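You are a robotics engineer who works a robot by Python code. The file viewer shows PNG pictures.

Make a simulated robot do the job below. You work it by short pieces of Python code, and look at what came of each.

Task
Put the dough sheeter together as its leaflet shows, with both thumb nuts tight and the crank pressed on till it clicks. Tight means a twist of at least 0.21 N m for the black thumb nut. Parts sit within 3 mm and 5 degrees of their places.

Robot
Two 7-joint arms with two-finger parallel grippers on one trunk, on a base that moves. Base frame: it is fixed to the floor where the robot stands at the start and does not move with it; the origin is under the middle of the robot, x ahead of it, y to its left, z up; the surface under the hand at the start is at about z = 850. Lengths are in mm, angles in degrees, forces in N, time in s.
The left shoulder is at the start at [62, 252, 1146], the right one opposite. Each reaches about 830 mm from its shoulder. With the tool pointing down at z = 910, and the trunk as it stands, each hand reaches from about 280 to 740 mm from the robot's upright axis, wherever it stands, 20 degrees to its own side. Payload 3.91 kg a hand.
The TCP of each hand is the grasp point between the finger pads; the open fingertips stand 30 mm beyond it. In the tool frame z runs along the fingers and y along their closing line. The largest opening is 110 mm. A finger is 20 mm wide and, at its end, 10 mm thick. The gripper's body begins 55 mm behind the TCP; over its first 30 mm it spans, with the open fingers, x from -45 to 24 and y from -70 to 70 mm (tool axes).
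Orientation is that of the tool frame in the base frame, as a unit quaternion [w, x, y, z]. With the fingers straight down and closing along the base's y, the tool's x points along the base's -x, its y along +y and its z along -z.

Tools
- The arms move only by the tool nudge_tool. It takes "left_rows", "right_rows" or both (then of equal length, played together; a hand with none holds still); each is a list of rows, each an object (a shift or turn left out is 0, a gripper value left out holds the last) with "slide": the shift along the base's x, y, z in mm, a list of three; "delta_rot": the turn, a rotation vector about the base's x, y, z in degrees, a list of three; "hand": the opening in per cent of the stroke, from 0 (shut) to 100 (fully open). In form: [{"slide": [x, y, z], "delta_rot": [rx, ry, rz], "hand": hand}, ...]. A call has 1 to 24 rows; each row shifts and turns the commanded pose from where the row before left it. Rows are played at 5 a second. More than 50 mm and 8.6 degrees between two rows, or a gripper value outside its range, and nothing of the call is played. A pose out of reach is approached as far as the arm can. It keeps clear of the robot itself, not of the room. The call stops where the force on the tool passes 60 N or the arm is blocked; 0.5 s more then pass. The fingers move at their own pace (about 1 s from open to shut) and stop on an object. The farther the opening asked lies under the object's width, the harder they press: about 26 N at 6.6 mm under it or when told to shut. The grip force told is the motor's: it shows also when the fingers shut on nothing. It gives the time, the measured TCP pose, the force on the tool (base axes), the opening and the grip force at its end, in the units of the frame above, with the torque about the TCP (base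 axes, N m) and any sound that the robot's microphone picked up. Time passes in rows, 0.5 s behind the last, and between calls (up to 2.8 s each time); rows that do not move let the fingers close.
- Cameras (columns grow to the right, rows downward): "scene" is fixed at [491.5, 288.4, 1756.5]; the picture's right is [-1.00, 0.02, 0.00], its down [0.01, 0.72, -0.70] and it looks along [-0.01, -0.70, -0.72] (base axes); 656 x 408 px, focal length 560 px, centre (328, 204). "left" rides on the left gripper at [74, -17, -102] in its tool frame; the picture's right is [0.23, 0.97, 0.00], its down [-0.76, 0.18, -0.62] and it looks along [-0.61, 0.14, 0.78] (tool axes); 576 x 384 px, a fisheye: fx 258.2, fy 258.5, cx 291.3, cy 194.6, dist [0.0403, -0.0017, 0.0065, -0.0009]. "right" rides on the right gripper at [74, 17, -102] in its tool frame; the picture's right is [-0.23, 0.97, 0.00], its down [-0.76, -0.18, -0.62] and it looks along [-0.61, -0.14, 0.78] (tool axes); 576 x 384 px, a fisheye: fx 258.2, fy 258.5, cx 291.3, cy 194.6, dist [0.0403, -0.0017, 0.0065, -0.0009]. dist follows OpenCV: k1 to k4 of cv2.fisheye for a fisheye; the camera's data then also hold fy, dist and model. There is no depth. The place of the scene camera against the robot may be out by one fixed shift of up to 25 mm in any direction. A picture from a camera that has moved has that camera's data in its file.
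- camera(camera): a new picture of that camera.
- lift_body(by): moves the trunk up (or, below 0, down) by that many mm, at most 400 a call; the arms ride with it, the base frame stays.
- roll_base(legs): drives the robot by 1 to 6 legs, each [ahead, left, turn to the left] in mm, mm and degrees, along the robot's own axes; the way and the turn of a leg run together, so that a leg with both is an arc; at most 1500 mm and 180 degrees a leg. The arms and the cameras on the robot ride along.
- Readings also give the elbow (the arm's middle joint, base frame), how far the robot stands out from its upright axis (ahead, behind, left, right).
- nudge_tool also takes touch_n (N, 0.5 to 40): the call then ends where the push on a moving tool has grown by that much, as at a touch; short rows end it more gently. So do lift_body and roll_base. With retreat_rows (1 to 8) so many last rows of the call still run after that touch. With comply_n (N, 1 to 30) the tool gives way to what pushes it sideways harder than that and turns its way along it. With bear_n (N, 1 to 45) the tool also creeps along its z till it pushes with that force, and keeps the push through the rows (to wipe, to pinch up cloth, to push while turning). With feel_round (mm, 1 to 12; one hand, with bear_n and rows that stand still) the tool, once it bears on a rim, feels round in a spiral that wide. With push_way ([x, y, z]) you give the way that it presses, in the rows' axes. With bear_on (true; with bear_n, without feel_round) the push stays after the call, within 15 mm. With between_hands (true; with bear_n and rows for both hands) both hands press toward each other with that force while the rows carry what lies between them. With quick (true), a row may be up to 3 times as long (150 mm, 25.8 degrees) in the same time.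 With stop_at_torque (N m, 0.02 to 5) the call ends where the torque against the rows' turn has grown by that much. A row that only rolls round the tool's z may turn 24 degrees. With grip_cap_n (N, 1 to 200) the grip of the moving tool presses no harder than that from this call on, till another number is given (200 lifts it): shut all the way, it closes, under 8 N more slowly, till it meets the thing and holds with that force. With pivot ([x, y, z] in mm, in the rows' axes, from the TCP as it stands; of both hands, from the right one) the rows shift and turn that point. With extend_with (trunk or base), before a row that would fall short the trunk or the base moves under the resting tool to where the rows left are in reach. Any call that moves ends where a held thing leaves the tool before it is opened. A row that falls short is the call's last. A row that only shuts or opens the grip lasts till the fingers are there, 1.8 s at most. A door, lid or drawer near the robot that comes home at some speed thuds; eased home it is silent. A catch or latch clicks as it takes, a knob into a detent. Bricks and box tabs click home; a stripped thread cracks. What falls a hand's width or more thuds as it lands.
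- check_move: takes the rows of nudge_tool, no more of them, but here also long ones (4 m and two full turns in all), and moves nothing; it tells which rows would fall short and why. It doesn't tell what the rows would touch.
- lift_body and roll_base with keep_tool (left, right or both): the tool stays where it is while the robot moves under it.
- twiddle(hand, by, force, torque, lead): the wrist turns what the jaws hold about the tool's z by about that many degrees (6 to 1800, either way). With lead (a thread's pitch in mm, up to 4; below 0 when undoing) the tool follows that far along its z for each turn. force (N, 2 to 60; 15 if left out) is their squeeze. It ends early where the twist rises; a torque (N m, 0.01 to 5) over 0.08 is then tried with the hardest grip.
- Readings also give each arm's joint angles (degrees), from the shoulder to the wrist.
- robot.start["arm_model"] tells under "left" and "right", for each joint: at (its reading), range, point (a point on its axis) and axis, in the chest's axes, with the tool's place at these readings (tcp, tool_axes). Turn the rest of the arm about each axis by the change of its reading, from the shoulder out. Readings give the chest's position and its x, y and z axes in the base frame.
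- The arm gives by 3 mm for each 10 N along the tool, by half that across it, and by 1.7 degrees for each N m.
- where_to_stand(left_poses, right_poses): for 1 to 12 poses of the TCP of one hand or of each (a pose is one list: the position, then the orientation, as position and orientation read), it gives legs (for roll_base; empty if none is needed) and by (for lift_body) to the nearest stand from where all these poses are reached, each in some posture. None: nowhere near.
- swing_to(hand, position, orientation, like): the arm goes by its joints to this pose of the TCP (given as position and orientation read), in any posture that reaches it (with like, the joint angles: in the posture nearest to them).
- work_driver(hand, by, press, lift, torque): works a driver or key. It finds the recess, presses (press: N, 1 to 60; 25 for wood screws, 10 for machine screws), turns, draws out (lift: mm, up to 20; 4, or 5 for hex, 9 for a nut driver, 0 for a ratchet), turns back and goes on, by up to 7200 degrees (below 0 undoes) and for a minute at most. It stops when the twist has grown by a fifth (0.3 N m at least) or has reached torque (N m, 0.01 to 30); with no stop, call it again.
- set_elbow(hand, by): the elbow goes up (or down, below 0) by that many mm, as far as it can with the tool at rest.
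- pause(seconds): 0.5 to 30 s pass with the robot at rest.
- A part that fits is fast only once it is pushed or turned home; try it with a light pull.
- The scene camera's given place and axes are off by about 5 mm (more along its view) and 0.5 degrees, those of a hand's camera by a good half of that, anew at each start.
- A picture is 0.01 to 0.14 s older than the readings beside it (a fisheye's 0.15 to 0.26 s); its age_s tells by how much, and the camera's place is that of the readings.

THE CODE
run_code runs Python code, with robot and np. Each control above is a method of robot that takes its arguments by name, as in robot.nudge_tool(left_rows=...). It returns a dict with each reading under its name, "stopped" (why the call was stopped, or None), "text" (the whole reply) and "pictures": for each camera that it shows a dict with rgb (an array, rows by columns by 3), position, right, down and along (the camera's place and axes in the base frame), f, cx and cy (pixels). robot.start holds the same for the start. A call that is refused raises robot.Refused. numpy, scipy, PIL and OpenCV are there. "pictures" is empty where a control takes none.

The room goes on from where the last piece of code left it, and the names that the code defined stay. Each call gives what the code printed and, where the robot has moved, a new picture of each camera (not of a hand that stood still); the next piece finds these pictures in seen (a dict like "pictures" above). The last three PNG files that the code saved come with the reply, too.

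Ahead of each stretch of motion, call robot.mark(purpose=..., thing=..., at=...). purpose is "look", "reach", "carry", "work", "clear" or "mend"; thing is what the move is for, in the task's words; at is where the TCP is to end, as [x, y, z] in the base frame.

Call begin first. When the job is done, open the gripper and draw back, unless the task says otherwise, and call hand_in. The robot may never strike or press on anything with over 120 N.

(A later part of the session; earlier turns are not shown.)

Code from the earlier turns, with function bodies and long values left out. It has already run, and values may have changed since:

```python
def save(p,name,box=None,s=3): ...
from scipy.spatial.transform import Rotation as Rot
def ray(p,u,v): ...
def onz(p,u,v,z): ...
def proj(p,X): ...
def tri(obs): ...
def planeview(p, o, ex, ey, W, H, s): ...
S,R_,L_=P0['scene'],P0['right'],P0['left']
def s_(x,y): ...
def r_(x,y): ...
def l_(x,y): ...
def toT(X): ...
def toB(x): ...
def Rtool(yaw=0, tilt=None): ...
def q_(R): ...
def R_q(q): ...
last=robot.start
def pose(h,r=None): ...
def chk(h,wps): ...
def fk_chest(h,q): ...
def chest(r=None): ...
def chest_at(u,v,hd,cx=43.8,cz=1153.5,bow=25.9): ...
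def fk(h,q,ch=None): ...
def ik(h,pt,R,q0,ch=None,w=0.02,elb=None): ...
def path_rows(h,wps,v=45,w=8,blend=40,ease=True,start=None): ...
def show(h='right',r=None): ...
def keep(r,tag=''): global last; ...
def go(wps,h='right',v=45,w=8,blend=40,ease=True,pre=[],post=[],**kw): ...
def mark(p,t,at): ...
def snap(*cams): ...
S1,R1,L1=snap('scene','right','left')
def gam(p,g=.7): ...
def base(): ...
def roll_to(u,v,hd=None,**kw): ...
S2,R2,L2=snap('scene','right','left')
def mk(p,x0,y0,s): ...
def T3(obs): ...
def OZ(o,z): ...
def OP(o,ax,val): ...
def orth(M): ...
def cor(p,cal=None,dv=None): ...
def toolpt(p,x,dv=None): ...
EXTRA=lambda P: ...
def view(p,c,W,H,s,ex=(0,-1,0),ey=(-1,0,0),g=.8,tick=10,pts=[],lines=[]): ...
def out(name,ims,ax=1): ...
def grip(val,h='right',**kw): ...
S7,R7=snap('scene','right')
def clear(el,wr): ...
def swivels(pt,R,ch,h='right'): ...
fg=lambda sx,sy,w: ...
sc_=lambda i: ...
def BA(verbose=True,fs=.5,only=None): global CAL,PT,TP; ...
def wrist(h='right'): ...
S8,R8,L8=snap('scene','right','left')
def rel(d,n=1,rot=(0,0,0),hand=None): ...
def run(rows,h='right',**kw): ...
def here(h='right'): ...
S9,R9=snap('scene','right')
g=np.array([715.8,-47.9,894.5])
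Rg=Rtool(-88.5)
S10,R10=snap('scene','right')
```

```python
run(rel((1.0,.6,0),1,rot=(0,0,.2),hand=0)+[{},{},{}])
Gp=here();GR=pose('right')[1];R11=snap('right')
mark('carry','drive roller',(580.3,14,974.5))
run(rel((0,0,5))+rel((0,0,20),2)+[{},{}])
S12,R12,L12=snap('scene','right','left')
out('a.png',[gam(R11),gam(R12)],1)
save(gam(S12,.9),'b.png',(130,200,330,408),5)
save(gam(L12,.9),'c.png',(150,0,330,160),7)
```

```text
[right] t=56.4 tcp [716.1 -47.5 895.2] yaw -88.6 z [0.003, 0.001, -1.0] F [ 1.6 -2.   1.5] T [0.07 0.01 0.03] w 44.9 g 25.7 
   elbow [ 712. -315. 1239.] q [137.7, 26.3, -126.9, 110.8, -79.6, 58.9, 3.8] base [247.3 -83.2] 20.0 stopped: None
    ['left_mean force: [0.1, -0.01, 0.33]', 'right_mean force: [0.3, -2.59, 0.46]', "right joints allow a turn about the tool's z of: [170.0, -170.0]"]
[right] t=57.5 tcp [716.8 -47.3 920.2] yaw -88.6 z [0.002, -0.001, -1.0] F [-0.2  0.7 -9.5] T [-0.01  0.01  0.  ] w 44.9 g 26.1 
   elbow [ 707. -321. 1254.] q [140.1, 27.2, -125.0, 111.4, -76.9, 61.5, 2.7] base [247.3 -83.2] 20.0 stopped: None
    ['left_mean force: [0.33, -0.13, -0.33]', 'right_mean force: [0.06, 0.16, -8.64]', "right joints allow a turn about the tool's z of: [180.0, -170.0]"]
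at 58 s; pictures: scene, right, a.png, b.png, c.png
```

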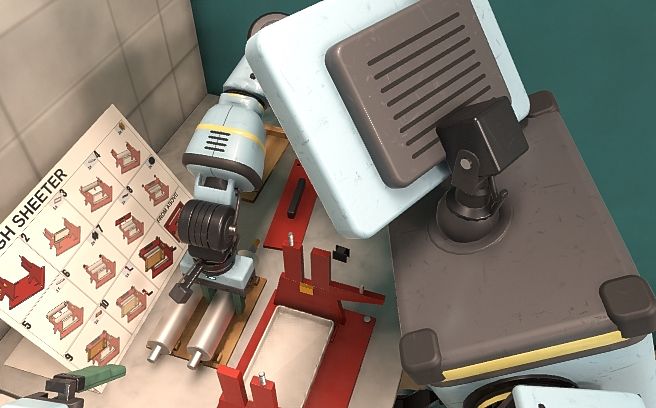

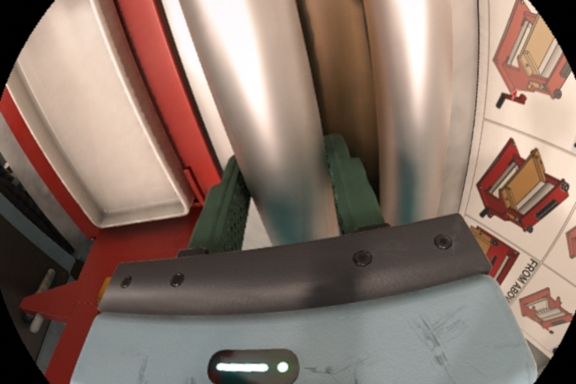

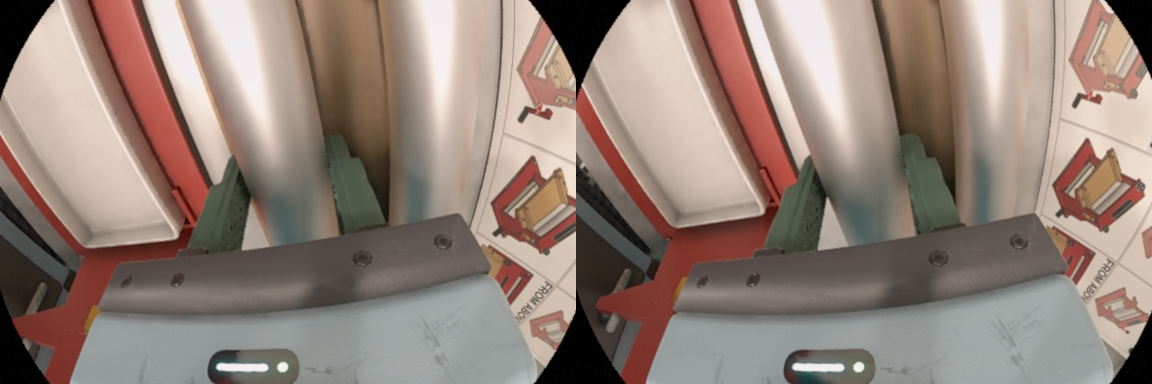

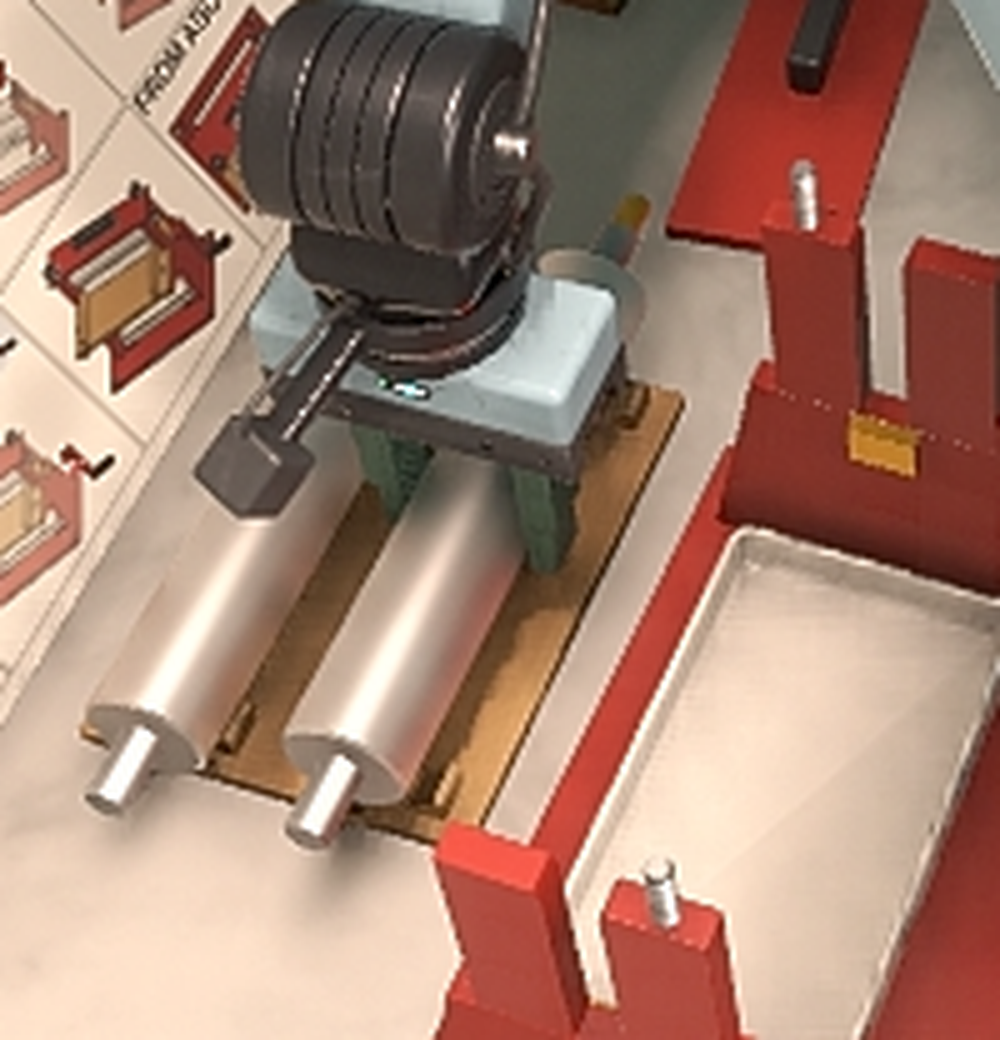

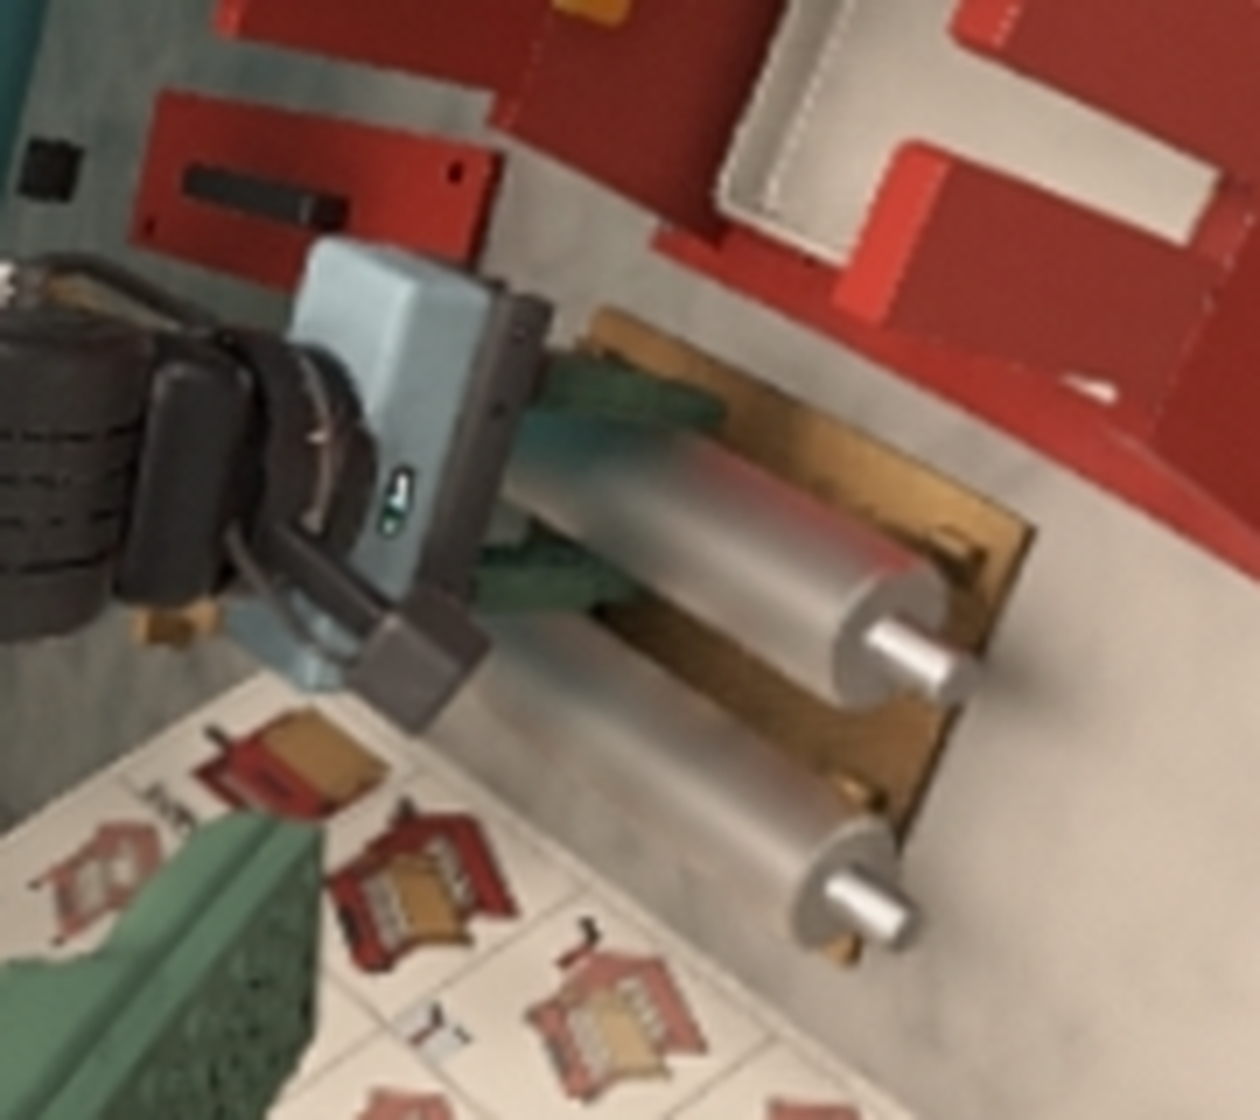

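```python
Rt=Rtool(-90)
go([((712,12,1122),Rt),((580.3,14.2,1122),Rt),((580.3,14.2,1072),Rt)],v=30,blend=45)
S13,R13,L13=snap('scene','right','left')
za=here()[2]-12.9
out('a.png',[view(p,(581,10,za),330,110,4.5,pts=[(580.5,146,za),(580.5,-118,za)]) for p in (S13,R13,L13)],0)
save(gam(S13,.9),'c.png',(160,150,400,408),5)
```

```text
[right] t=61.0 tcp [ 580.2   12.9 1072. ] yaw -90.0 z [-0.004, 0.001, -1.0] F [ 0.9 -0.6 -8.6] T [-0.01  0.04 -0.02] w 44.9 g 26.5 
   elbow [ 677. -276. 1313.] q [148.7, 18.4, -99.7, 117.9, -61.5, 77.3, 23.6] base [247.3 -83.2] 20.0 stopped: None
    ["right joints allow a turn about the tool's z of: [160.0, -200.0]"]
at 61 s; pictures: scene, right, a.png, c.png
```

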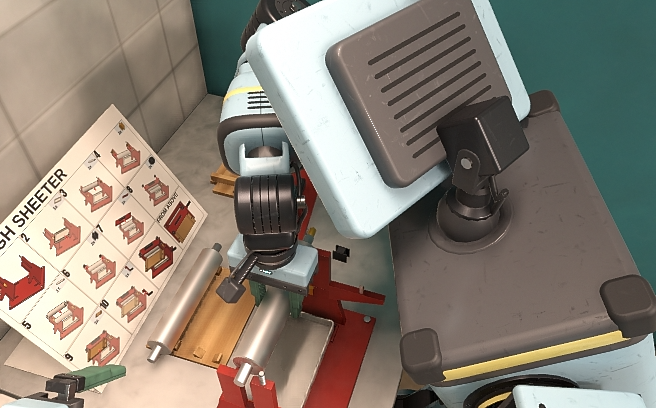

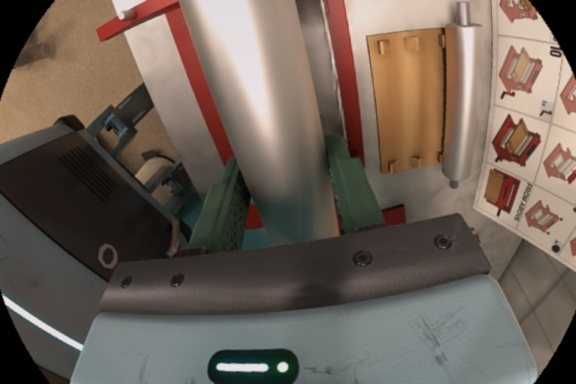

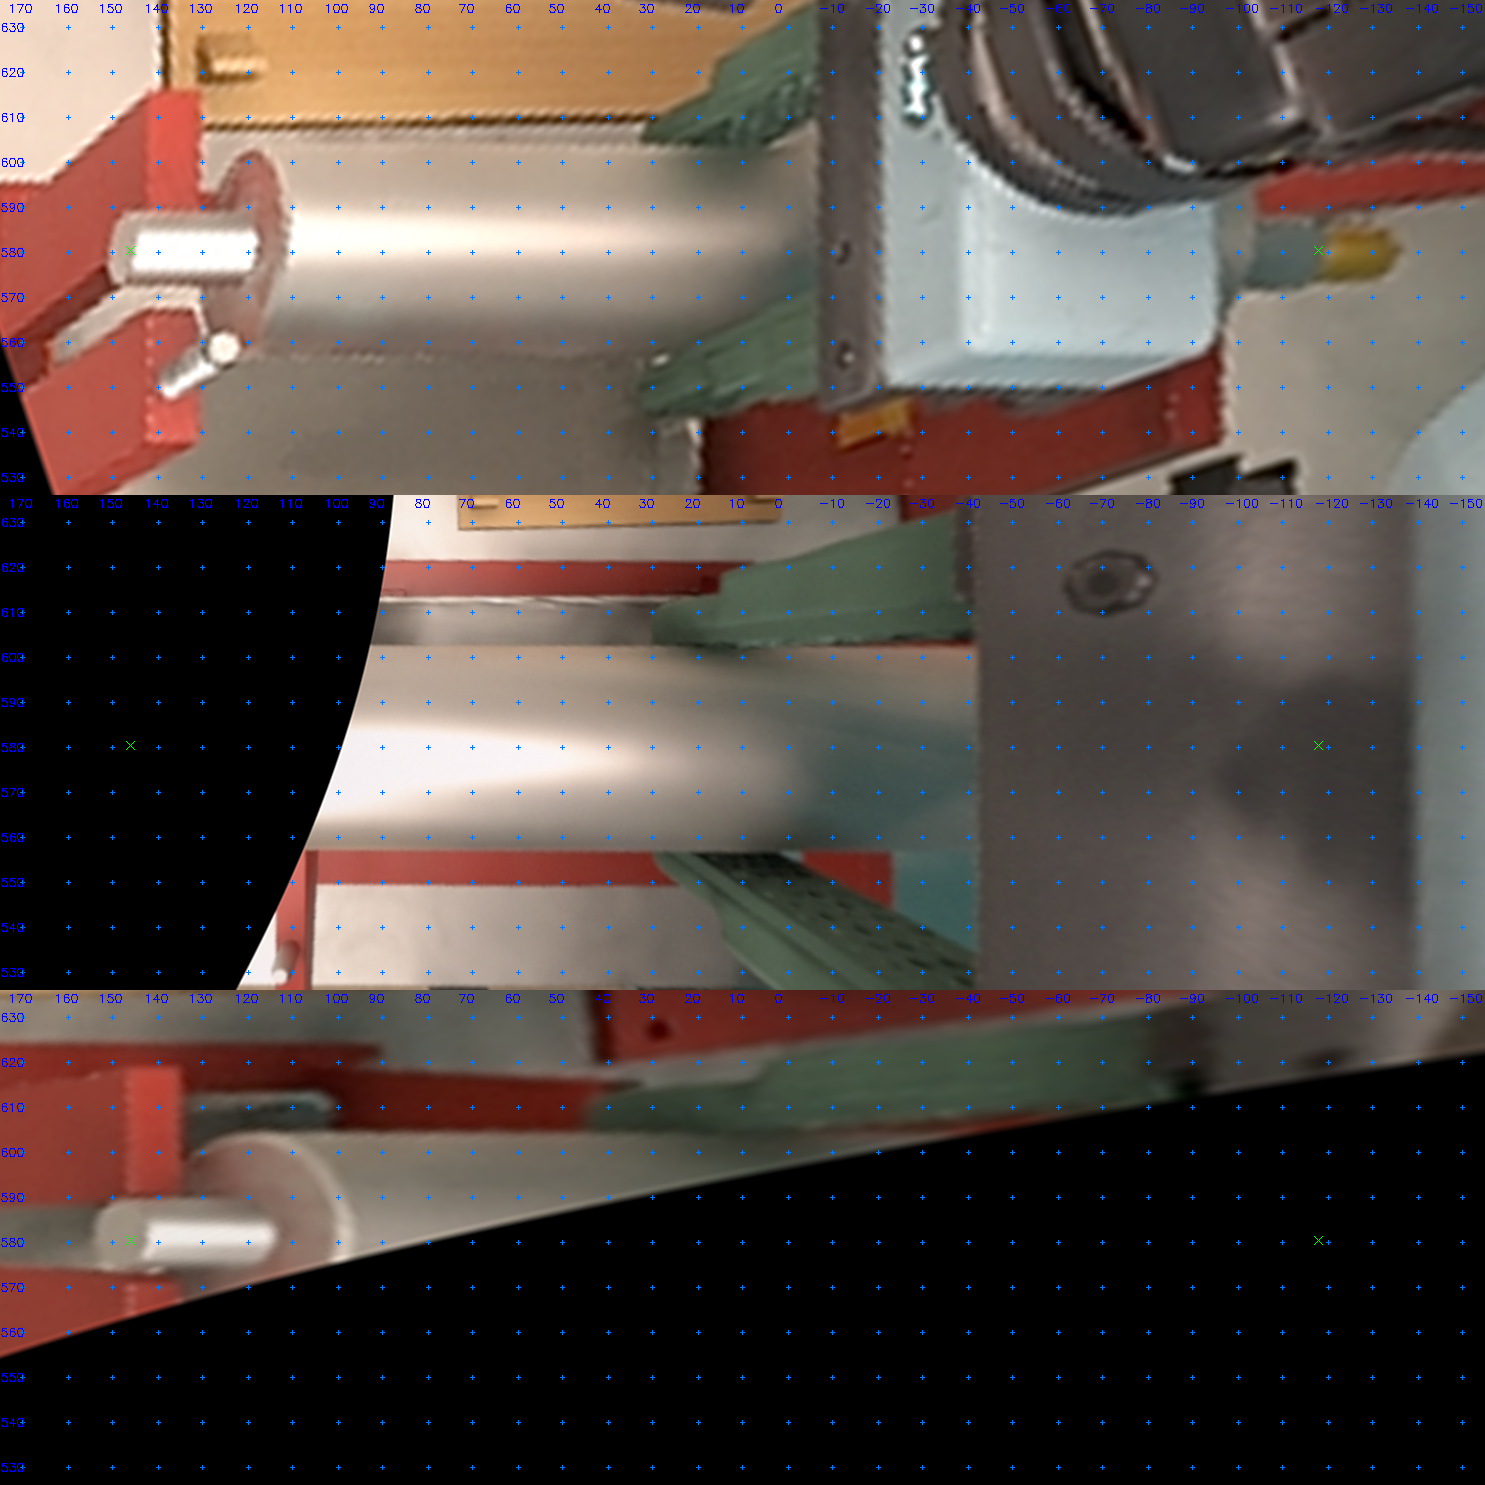

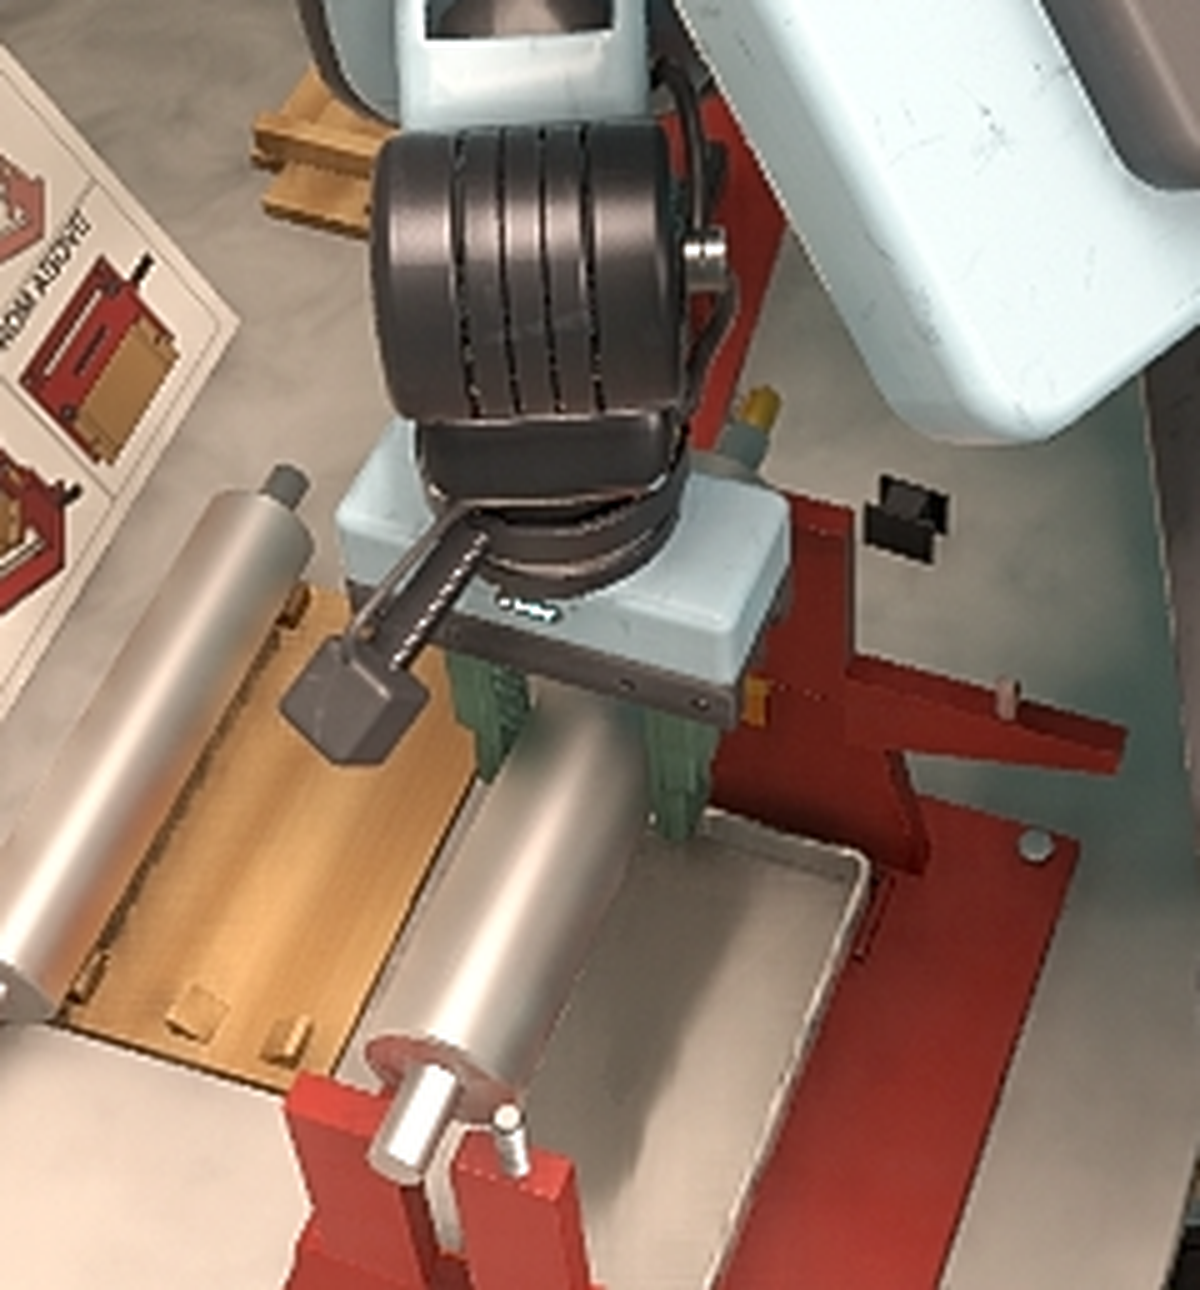

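```python
run(rel((0,-.3,-88),18)+rel((0,0,-14),5),touch_n=7)
S14,R14,L14=snap('scene','right','left')
za=here()[2]-12.9
out('a.png',[view(p,(581,10,za),330,110,4.5,pts=[(580.5,146,za),(580.5,-118,za)]) for p in (S14,R14,L14)],0)
save(gam(S14,.9),'c.png',(160,150,400,408),5)
```

```text
[right] t=62.3 tcp [ 580.6   12.7 1061. ] yaw -90.0 z [-0.004, 0.001, -1.0] F [-1.6 -0.2 -8.3] T [ 0.03 -0.01 -0.01] w 44.9 g 25.7 
   elbow [ 680. -276. 1309.] q [147.7, 18.3, -100.5, 118.6, -62.9, 76.3, 24.3] base [247.3 -83.2] 20.0 stopped: stopped in row 4 (right hand): the force on the tool changed by as much as was asked; the commanded pose now lies on the row's line, as far along as the tool got
    ["right joints allow a turn about the tool's z of: [160.0, -200.0]", "stopped in row 4 (right hand): the force on the tool changed by as much as was asked; the commanded pose now lies on the row's line, as far along as the tool got"]
at 62 s; pictures: scene, right, a.png, c.png
```

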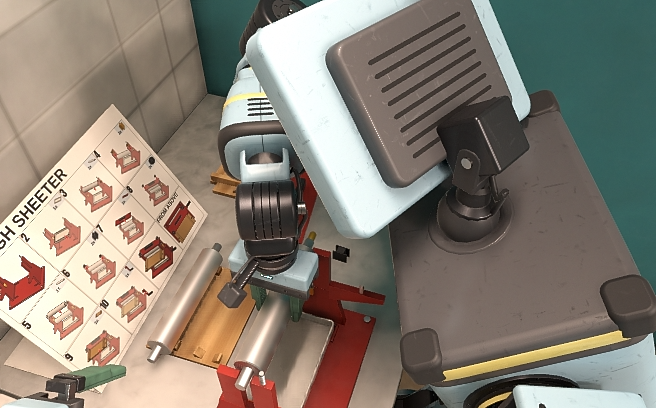

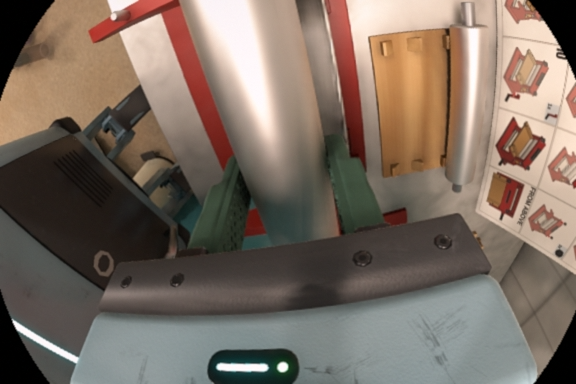

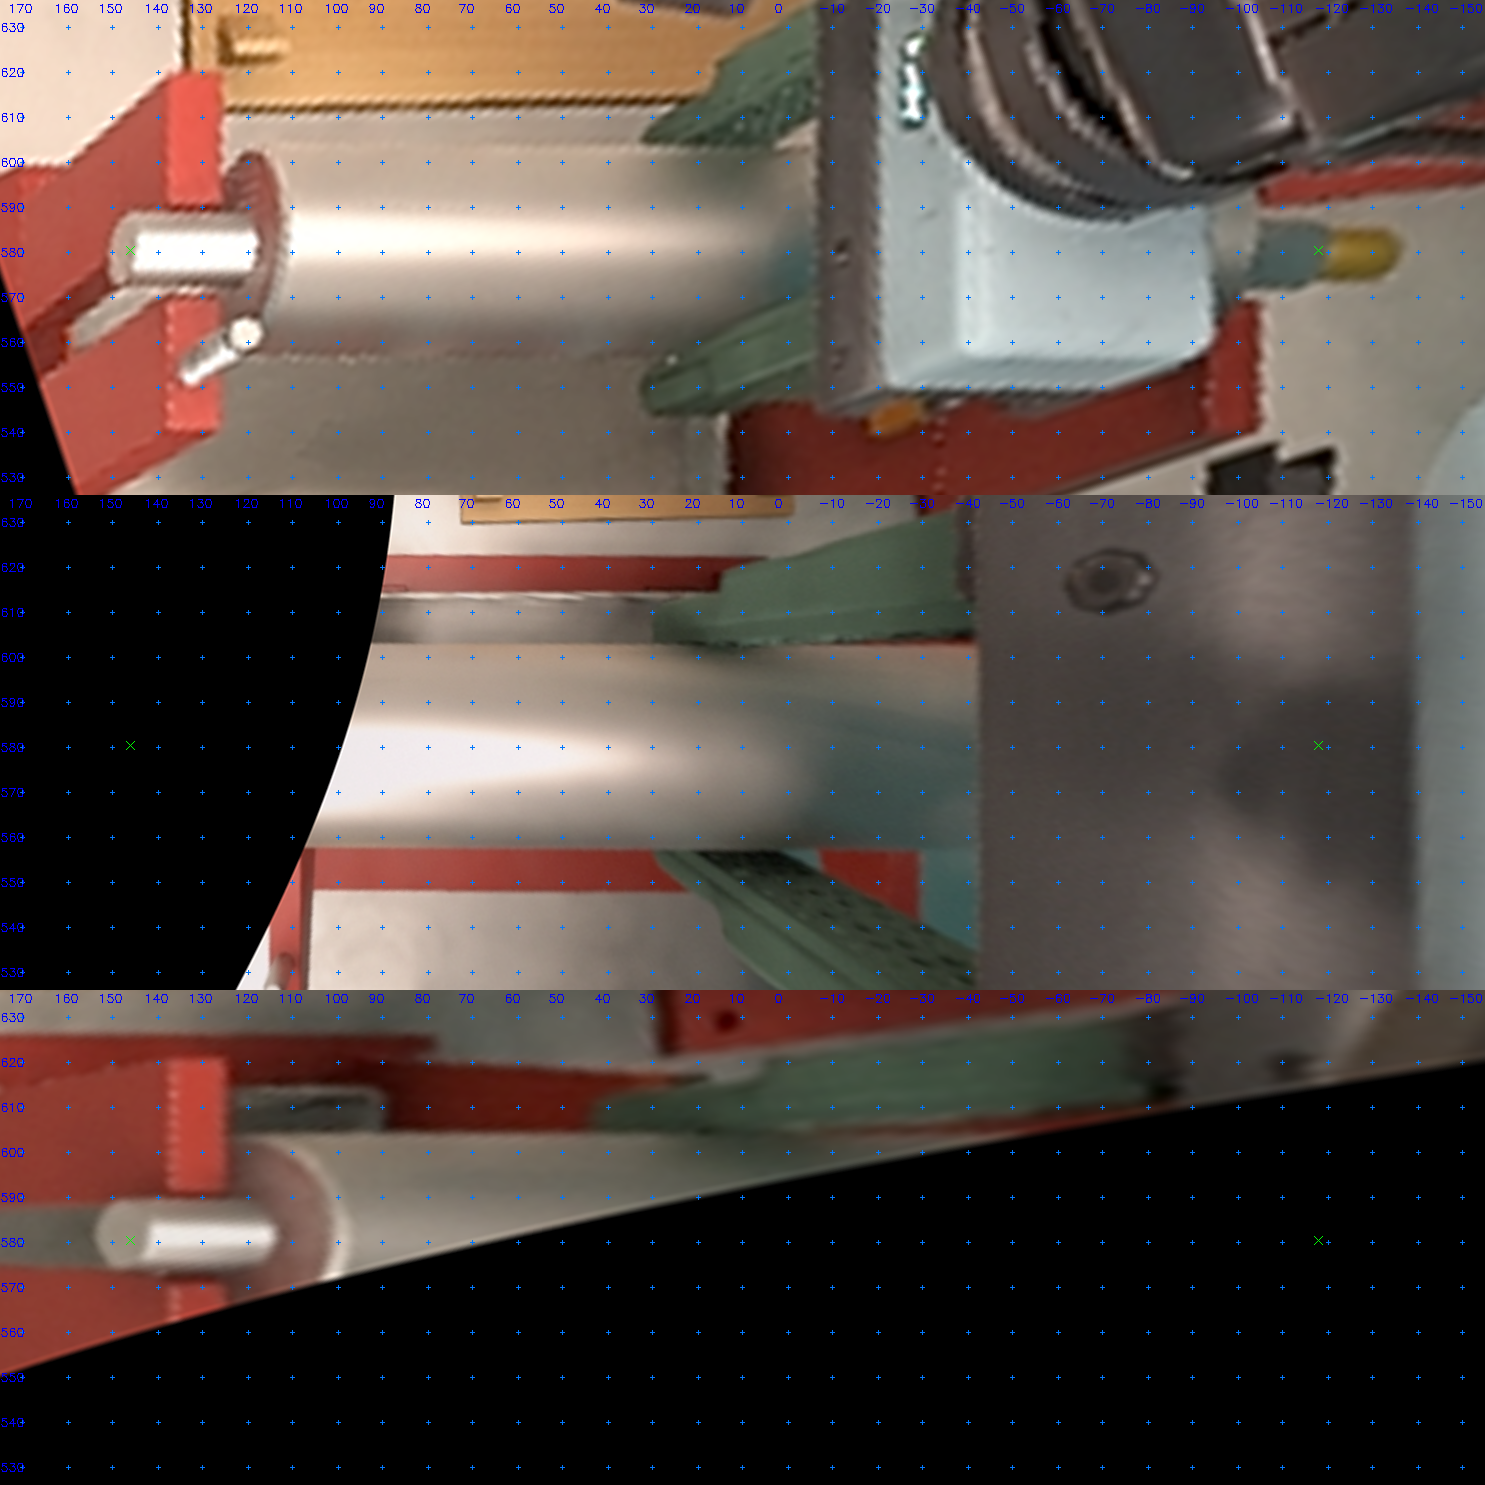

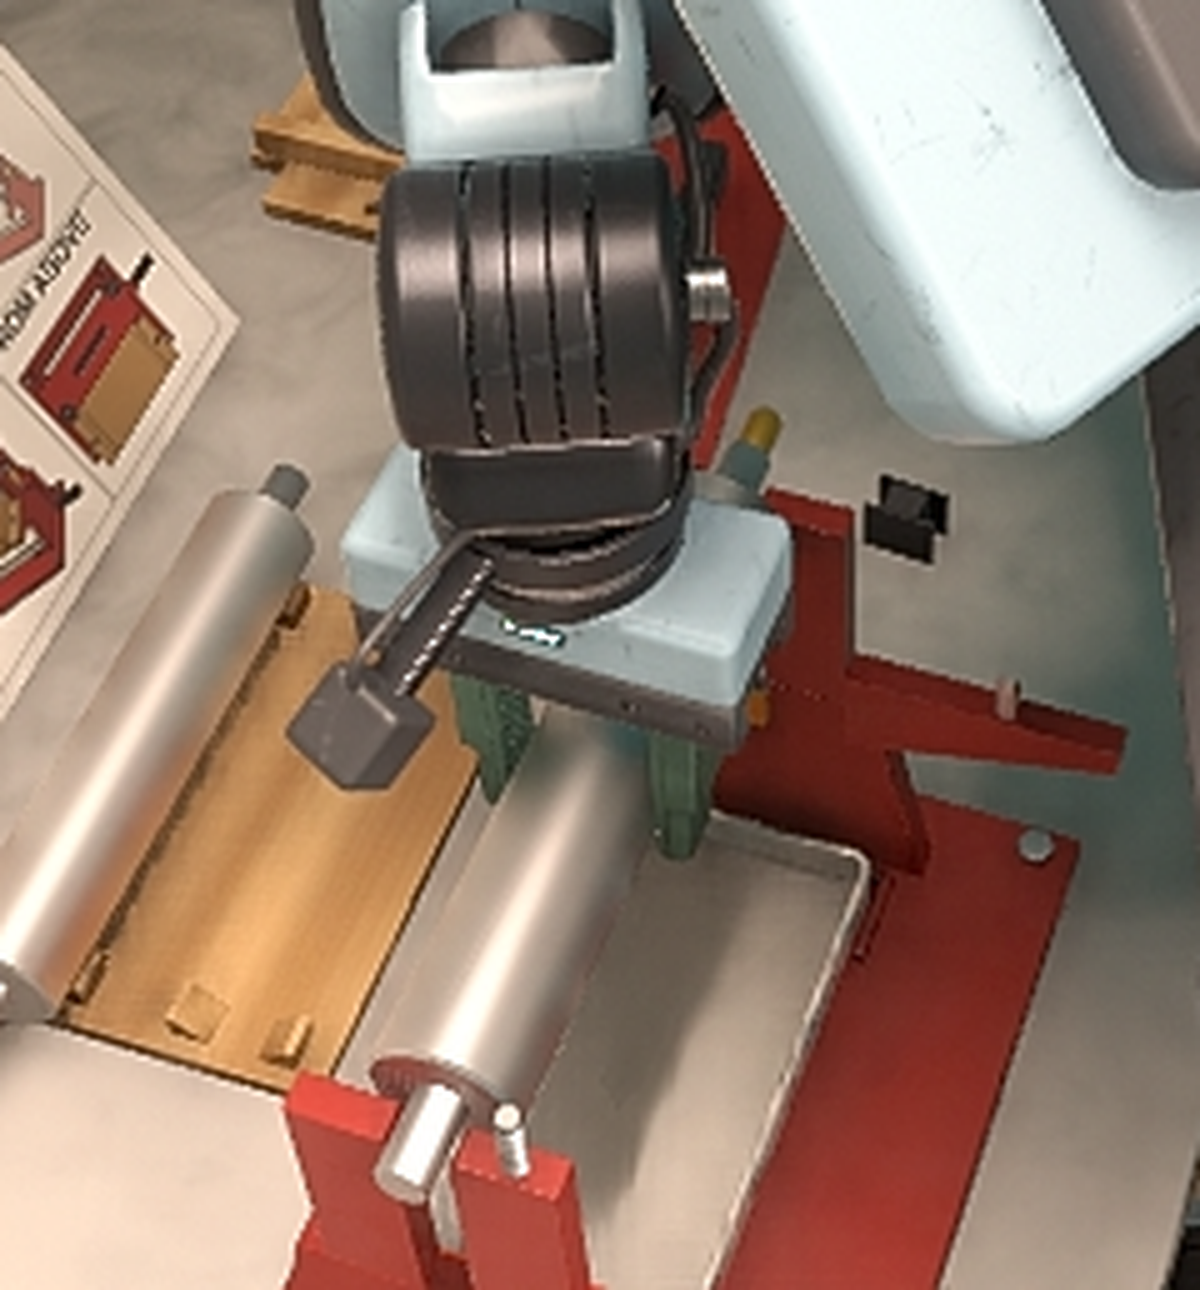

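```python
run(rel((0,0,-2))+rel((0,-.3,-75),17)+rel((0,0,-14),6),touch_n=10)
S14,R14,L14=snap('scene','right','left')
za=here()[2]-12.9
out('a.png',[view(p,(581,10,za),330,110,4.5,pts=[(580.5,146,za),(580.5,-118,za)]) for p in (S14,R14,L14)],0)
save(gam(S14,.9),'c.png',(160,150,400,408),5)
```

```text
[right] t=67.4 tcp [579.2  14.2 978.8] yaw -90.0 z [-0.004, 0.001, -1.0] F [-0.8  0.  -8.2] T [ 0.02  0.01 -0.02] w 44.9 g 26.4 
   elbow [ 697. -254. 1271.] q [141.2, 15.7, -108.2, 121.8, -73.9, 68.5, 29.1] base [247.3 -83.2] 20.0 stopped: stopped in row 23 (right hand): the force on the tool changed by as much as was asked; the commanded pose now lies on the row's line, as far along as the tool got
    ["right joints allow a turn about the tool's z of: [160.0, -200.0]", "stopped in row 23 (right hand): the force on the tool changed by as much as was asked; the commanded pose now lies on the row's line, as far along as the tool got"]
at 67 s; pictures: scene, right, a.png, c.png
```

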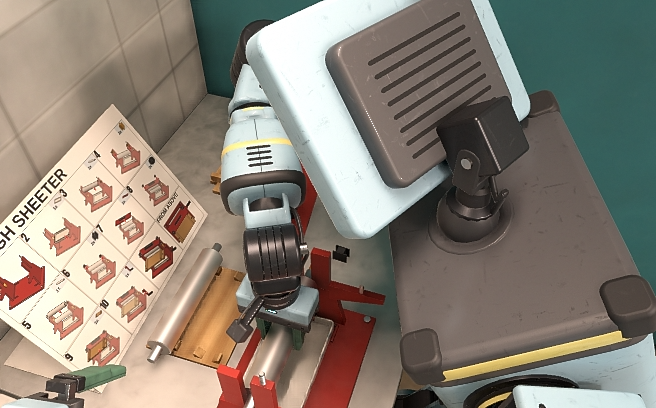

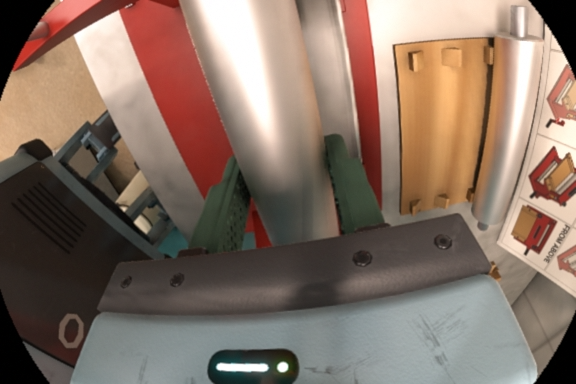

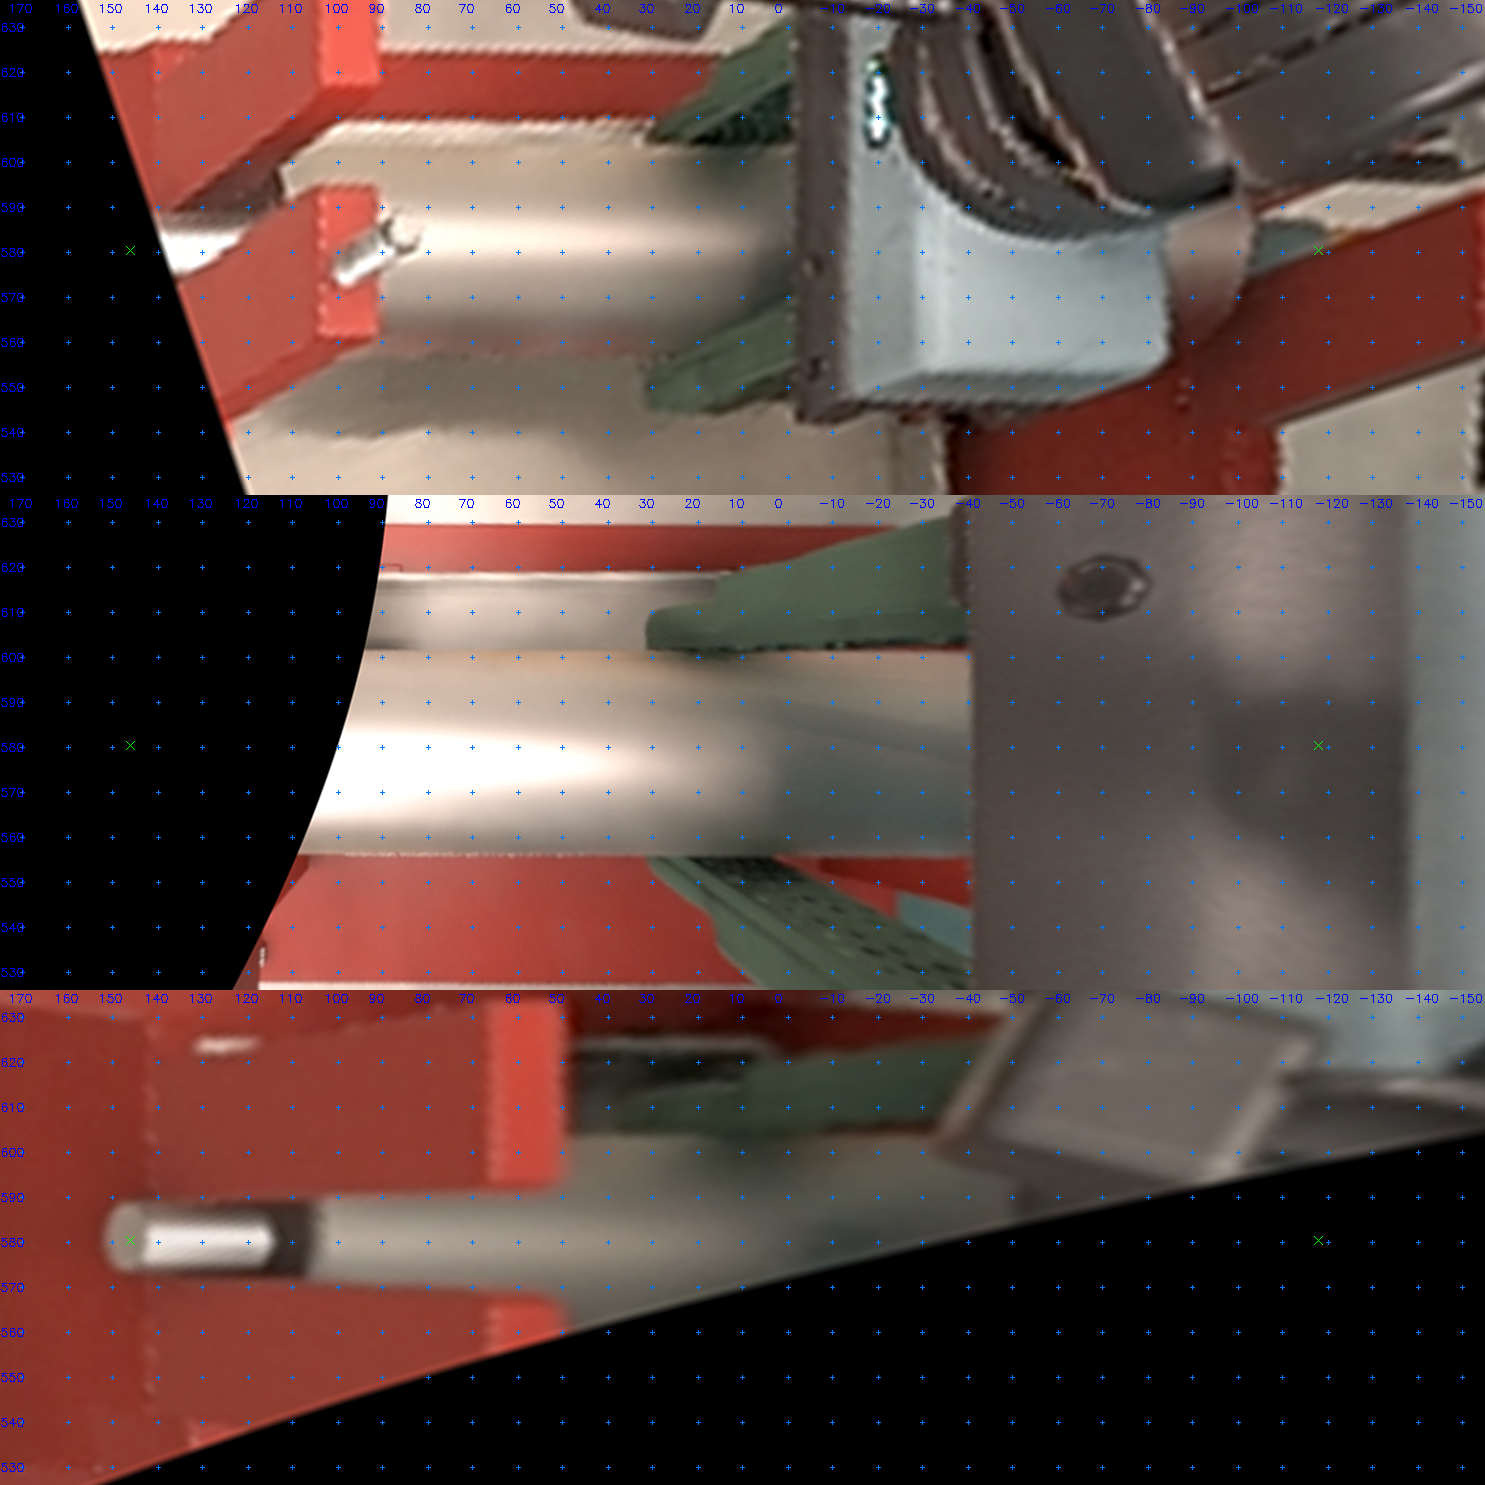

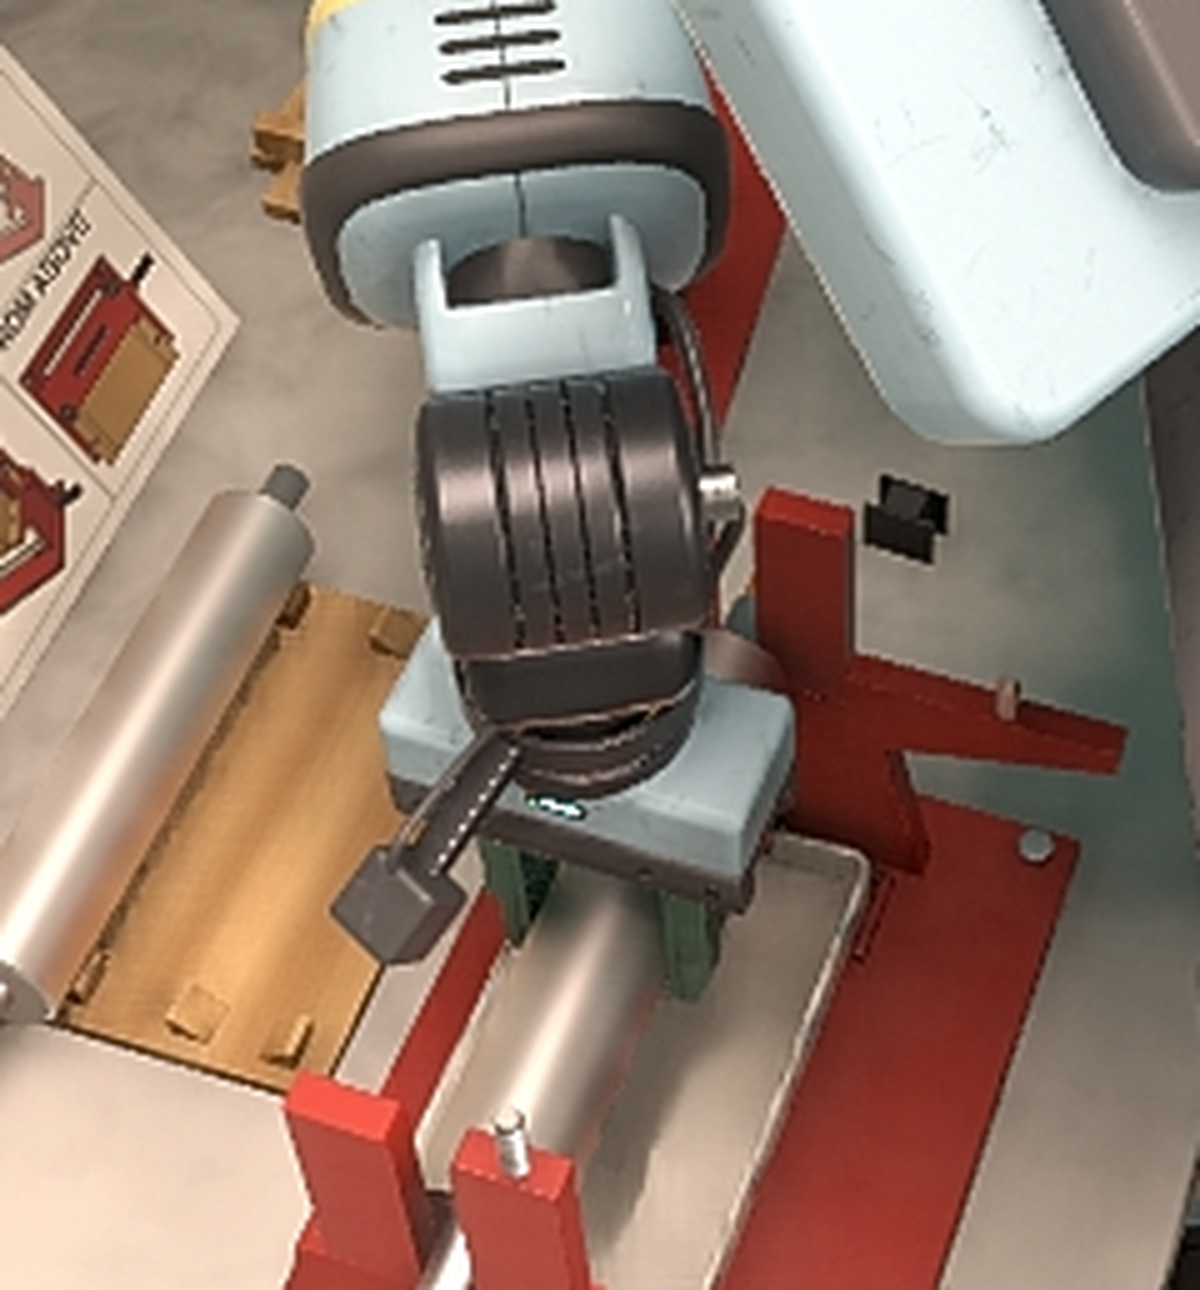

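```python
run(rel((0,0,-3.5),2)+[{},{}])
```

```text
[right] t=68.2 tcp [579.1  14.3 978.7] yaw -89.9 z [-0.005, 0.003, -1.0] F [-0.6 -1.   2.2] T [-0.04  0.01 -0.02] w 44.9 g 26.1 
   elbow [ 697. -254. 1271.] q [141.1, 15.7, -108.2, 121.7, -74.0, 68.5, 29.1] base [247.3 -83.2] 20.0 stopped: None
    ['left_mean force: [0.26, 0.06, 0.36]', 'right_mean force: [-0.03, -0.78, 2.62]', "right joints allow a turn about the tool's z of: [160.0, -200.0]"]
at 68 s; pictures: scene
```

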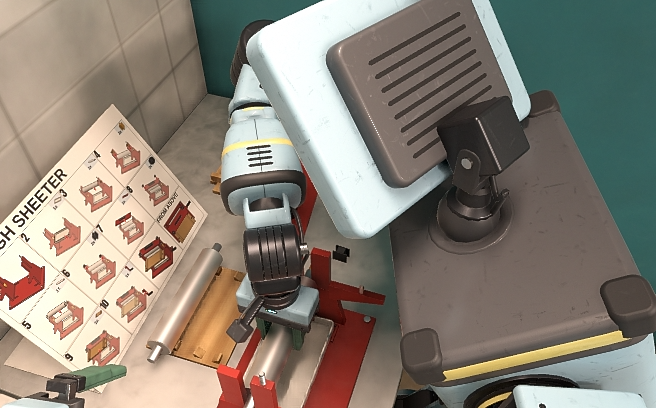

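```python
def pre_roll(pt,R,u,v,hd):
    b,h0=base();Q=Rot.from_euler('z',h0-hd,degrees=True)
    return Q.apply(np.array(pt,float)-[u,v,0])+[b[0],b[1],0],Q*R
def both(rr,lr,**kw):
    n=max(len(rr),len(lr));rr=rr+[{}]*(n-len(rr));lr=lr+[{}]*(n-len(lr));assert n<=24
    c=robot.check_move(right_rows=rr,left_rows=lr)['text']
    if 'short' in c:print(c);raise RuntimeError
    keep(robot.nudge_tool(right_rows=rr,left_rows=lr,**kw));show();show('left')
MS=(136,6,5)
lr=path_rows('left',[pre_roll((480,350,1170),Rtool(5,[-45,0,0]),*MS)],v=25,w=3)
rr=path_rows('right',[((580,14,1115),Rtool(-110)),((580,-102,1130),Rtool(-180),40)],v=40,blend=35)
print(len(lr),len(rr),robot.check_move(left_rows=lr)['text'],robot.check_move(right_rows=rr)['text'])
mark('clear','drive roller',(580,-102,1130))
grip(56)
both(rr,lr)
S15,R15=snap('scene','right')
out('a.png',[view(p,(581,-102,1045),90,110,8) for p in (R15,S15)],1)
save(gam(R15,.9),'b.png',(60,0,576,270),3)
```

```text
9 15 every row is in reach every row is in reach
[right] t=69.2 tcp [579.6  14.6 979.1] yaw -90.0 z [-0.008, 0.003, -1.0] F [-0.5 -0.4 -0.2] T [0.01 0.   0.03] w 61.8 g 0.0 
   elbow [ 697. -256. 1275.] q [141.1, 15.8, -108.1, 121.7, -74.0, 68.6, 29.0] base [247.3 -83.2] 20.0 stopped: None
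    ['left_mean force: [-0.3, 0.16, 0.29]', 'right_mean force: [-0.03, 0.28, -2.88]', "right joints allow a turn about the tool's z of: [160.0, -200.0]"]
[right] t=72.5 tcp [ 579.8 -102.4 1127.2] yaw 179.9 z [-0.0, 0.002, -1.0] F [-0.8 -0.3 -0.6] T [-0.01  0.02  0.04] w 43.8 g 0.1 
   elbow [ 667. -399. 1304.] q [151.9, 39.7, -90.1, 130.6, -54.4, 89.3, 110.8] base [247.3 -83.2] 20.0 stopped: None
    ["left joints allow a turn about the tool's z of: [40.0, -310.0]", "right joints allow a turn about the tool's z of: [70.0, -290.0]"]
[left] t=72.5 tcp [ 490.3  338.1 1169. ] yaw 22.0 z [0.182, -0.68, -0.711] F [-0.4 -0.8  0.3] T [-0.02  0.    0.05] w 110.1 g 0.0 
   elbow [ 186.  506. 1161.] q [119.6, 80.3, -64.0, 112.0, -39.9, 90.5, -135.8] base [247.3 -83.2] 20.0 stopped: None
    ["left joints allow a turn about the tool's z of: [40.0, -310.0]", "right joints allow a turn about the tool's z of: [70.0, -290.0]"]
at 73 s; pictures: scene, right, left, a.png, b.png
```

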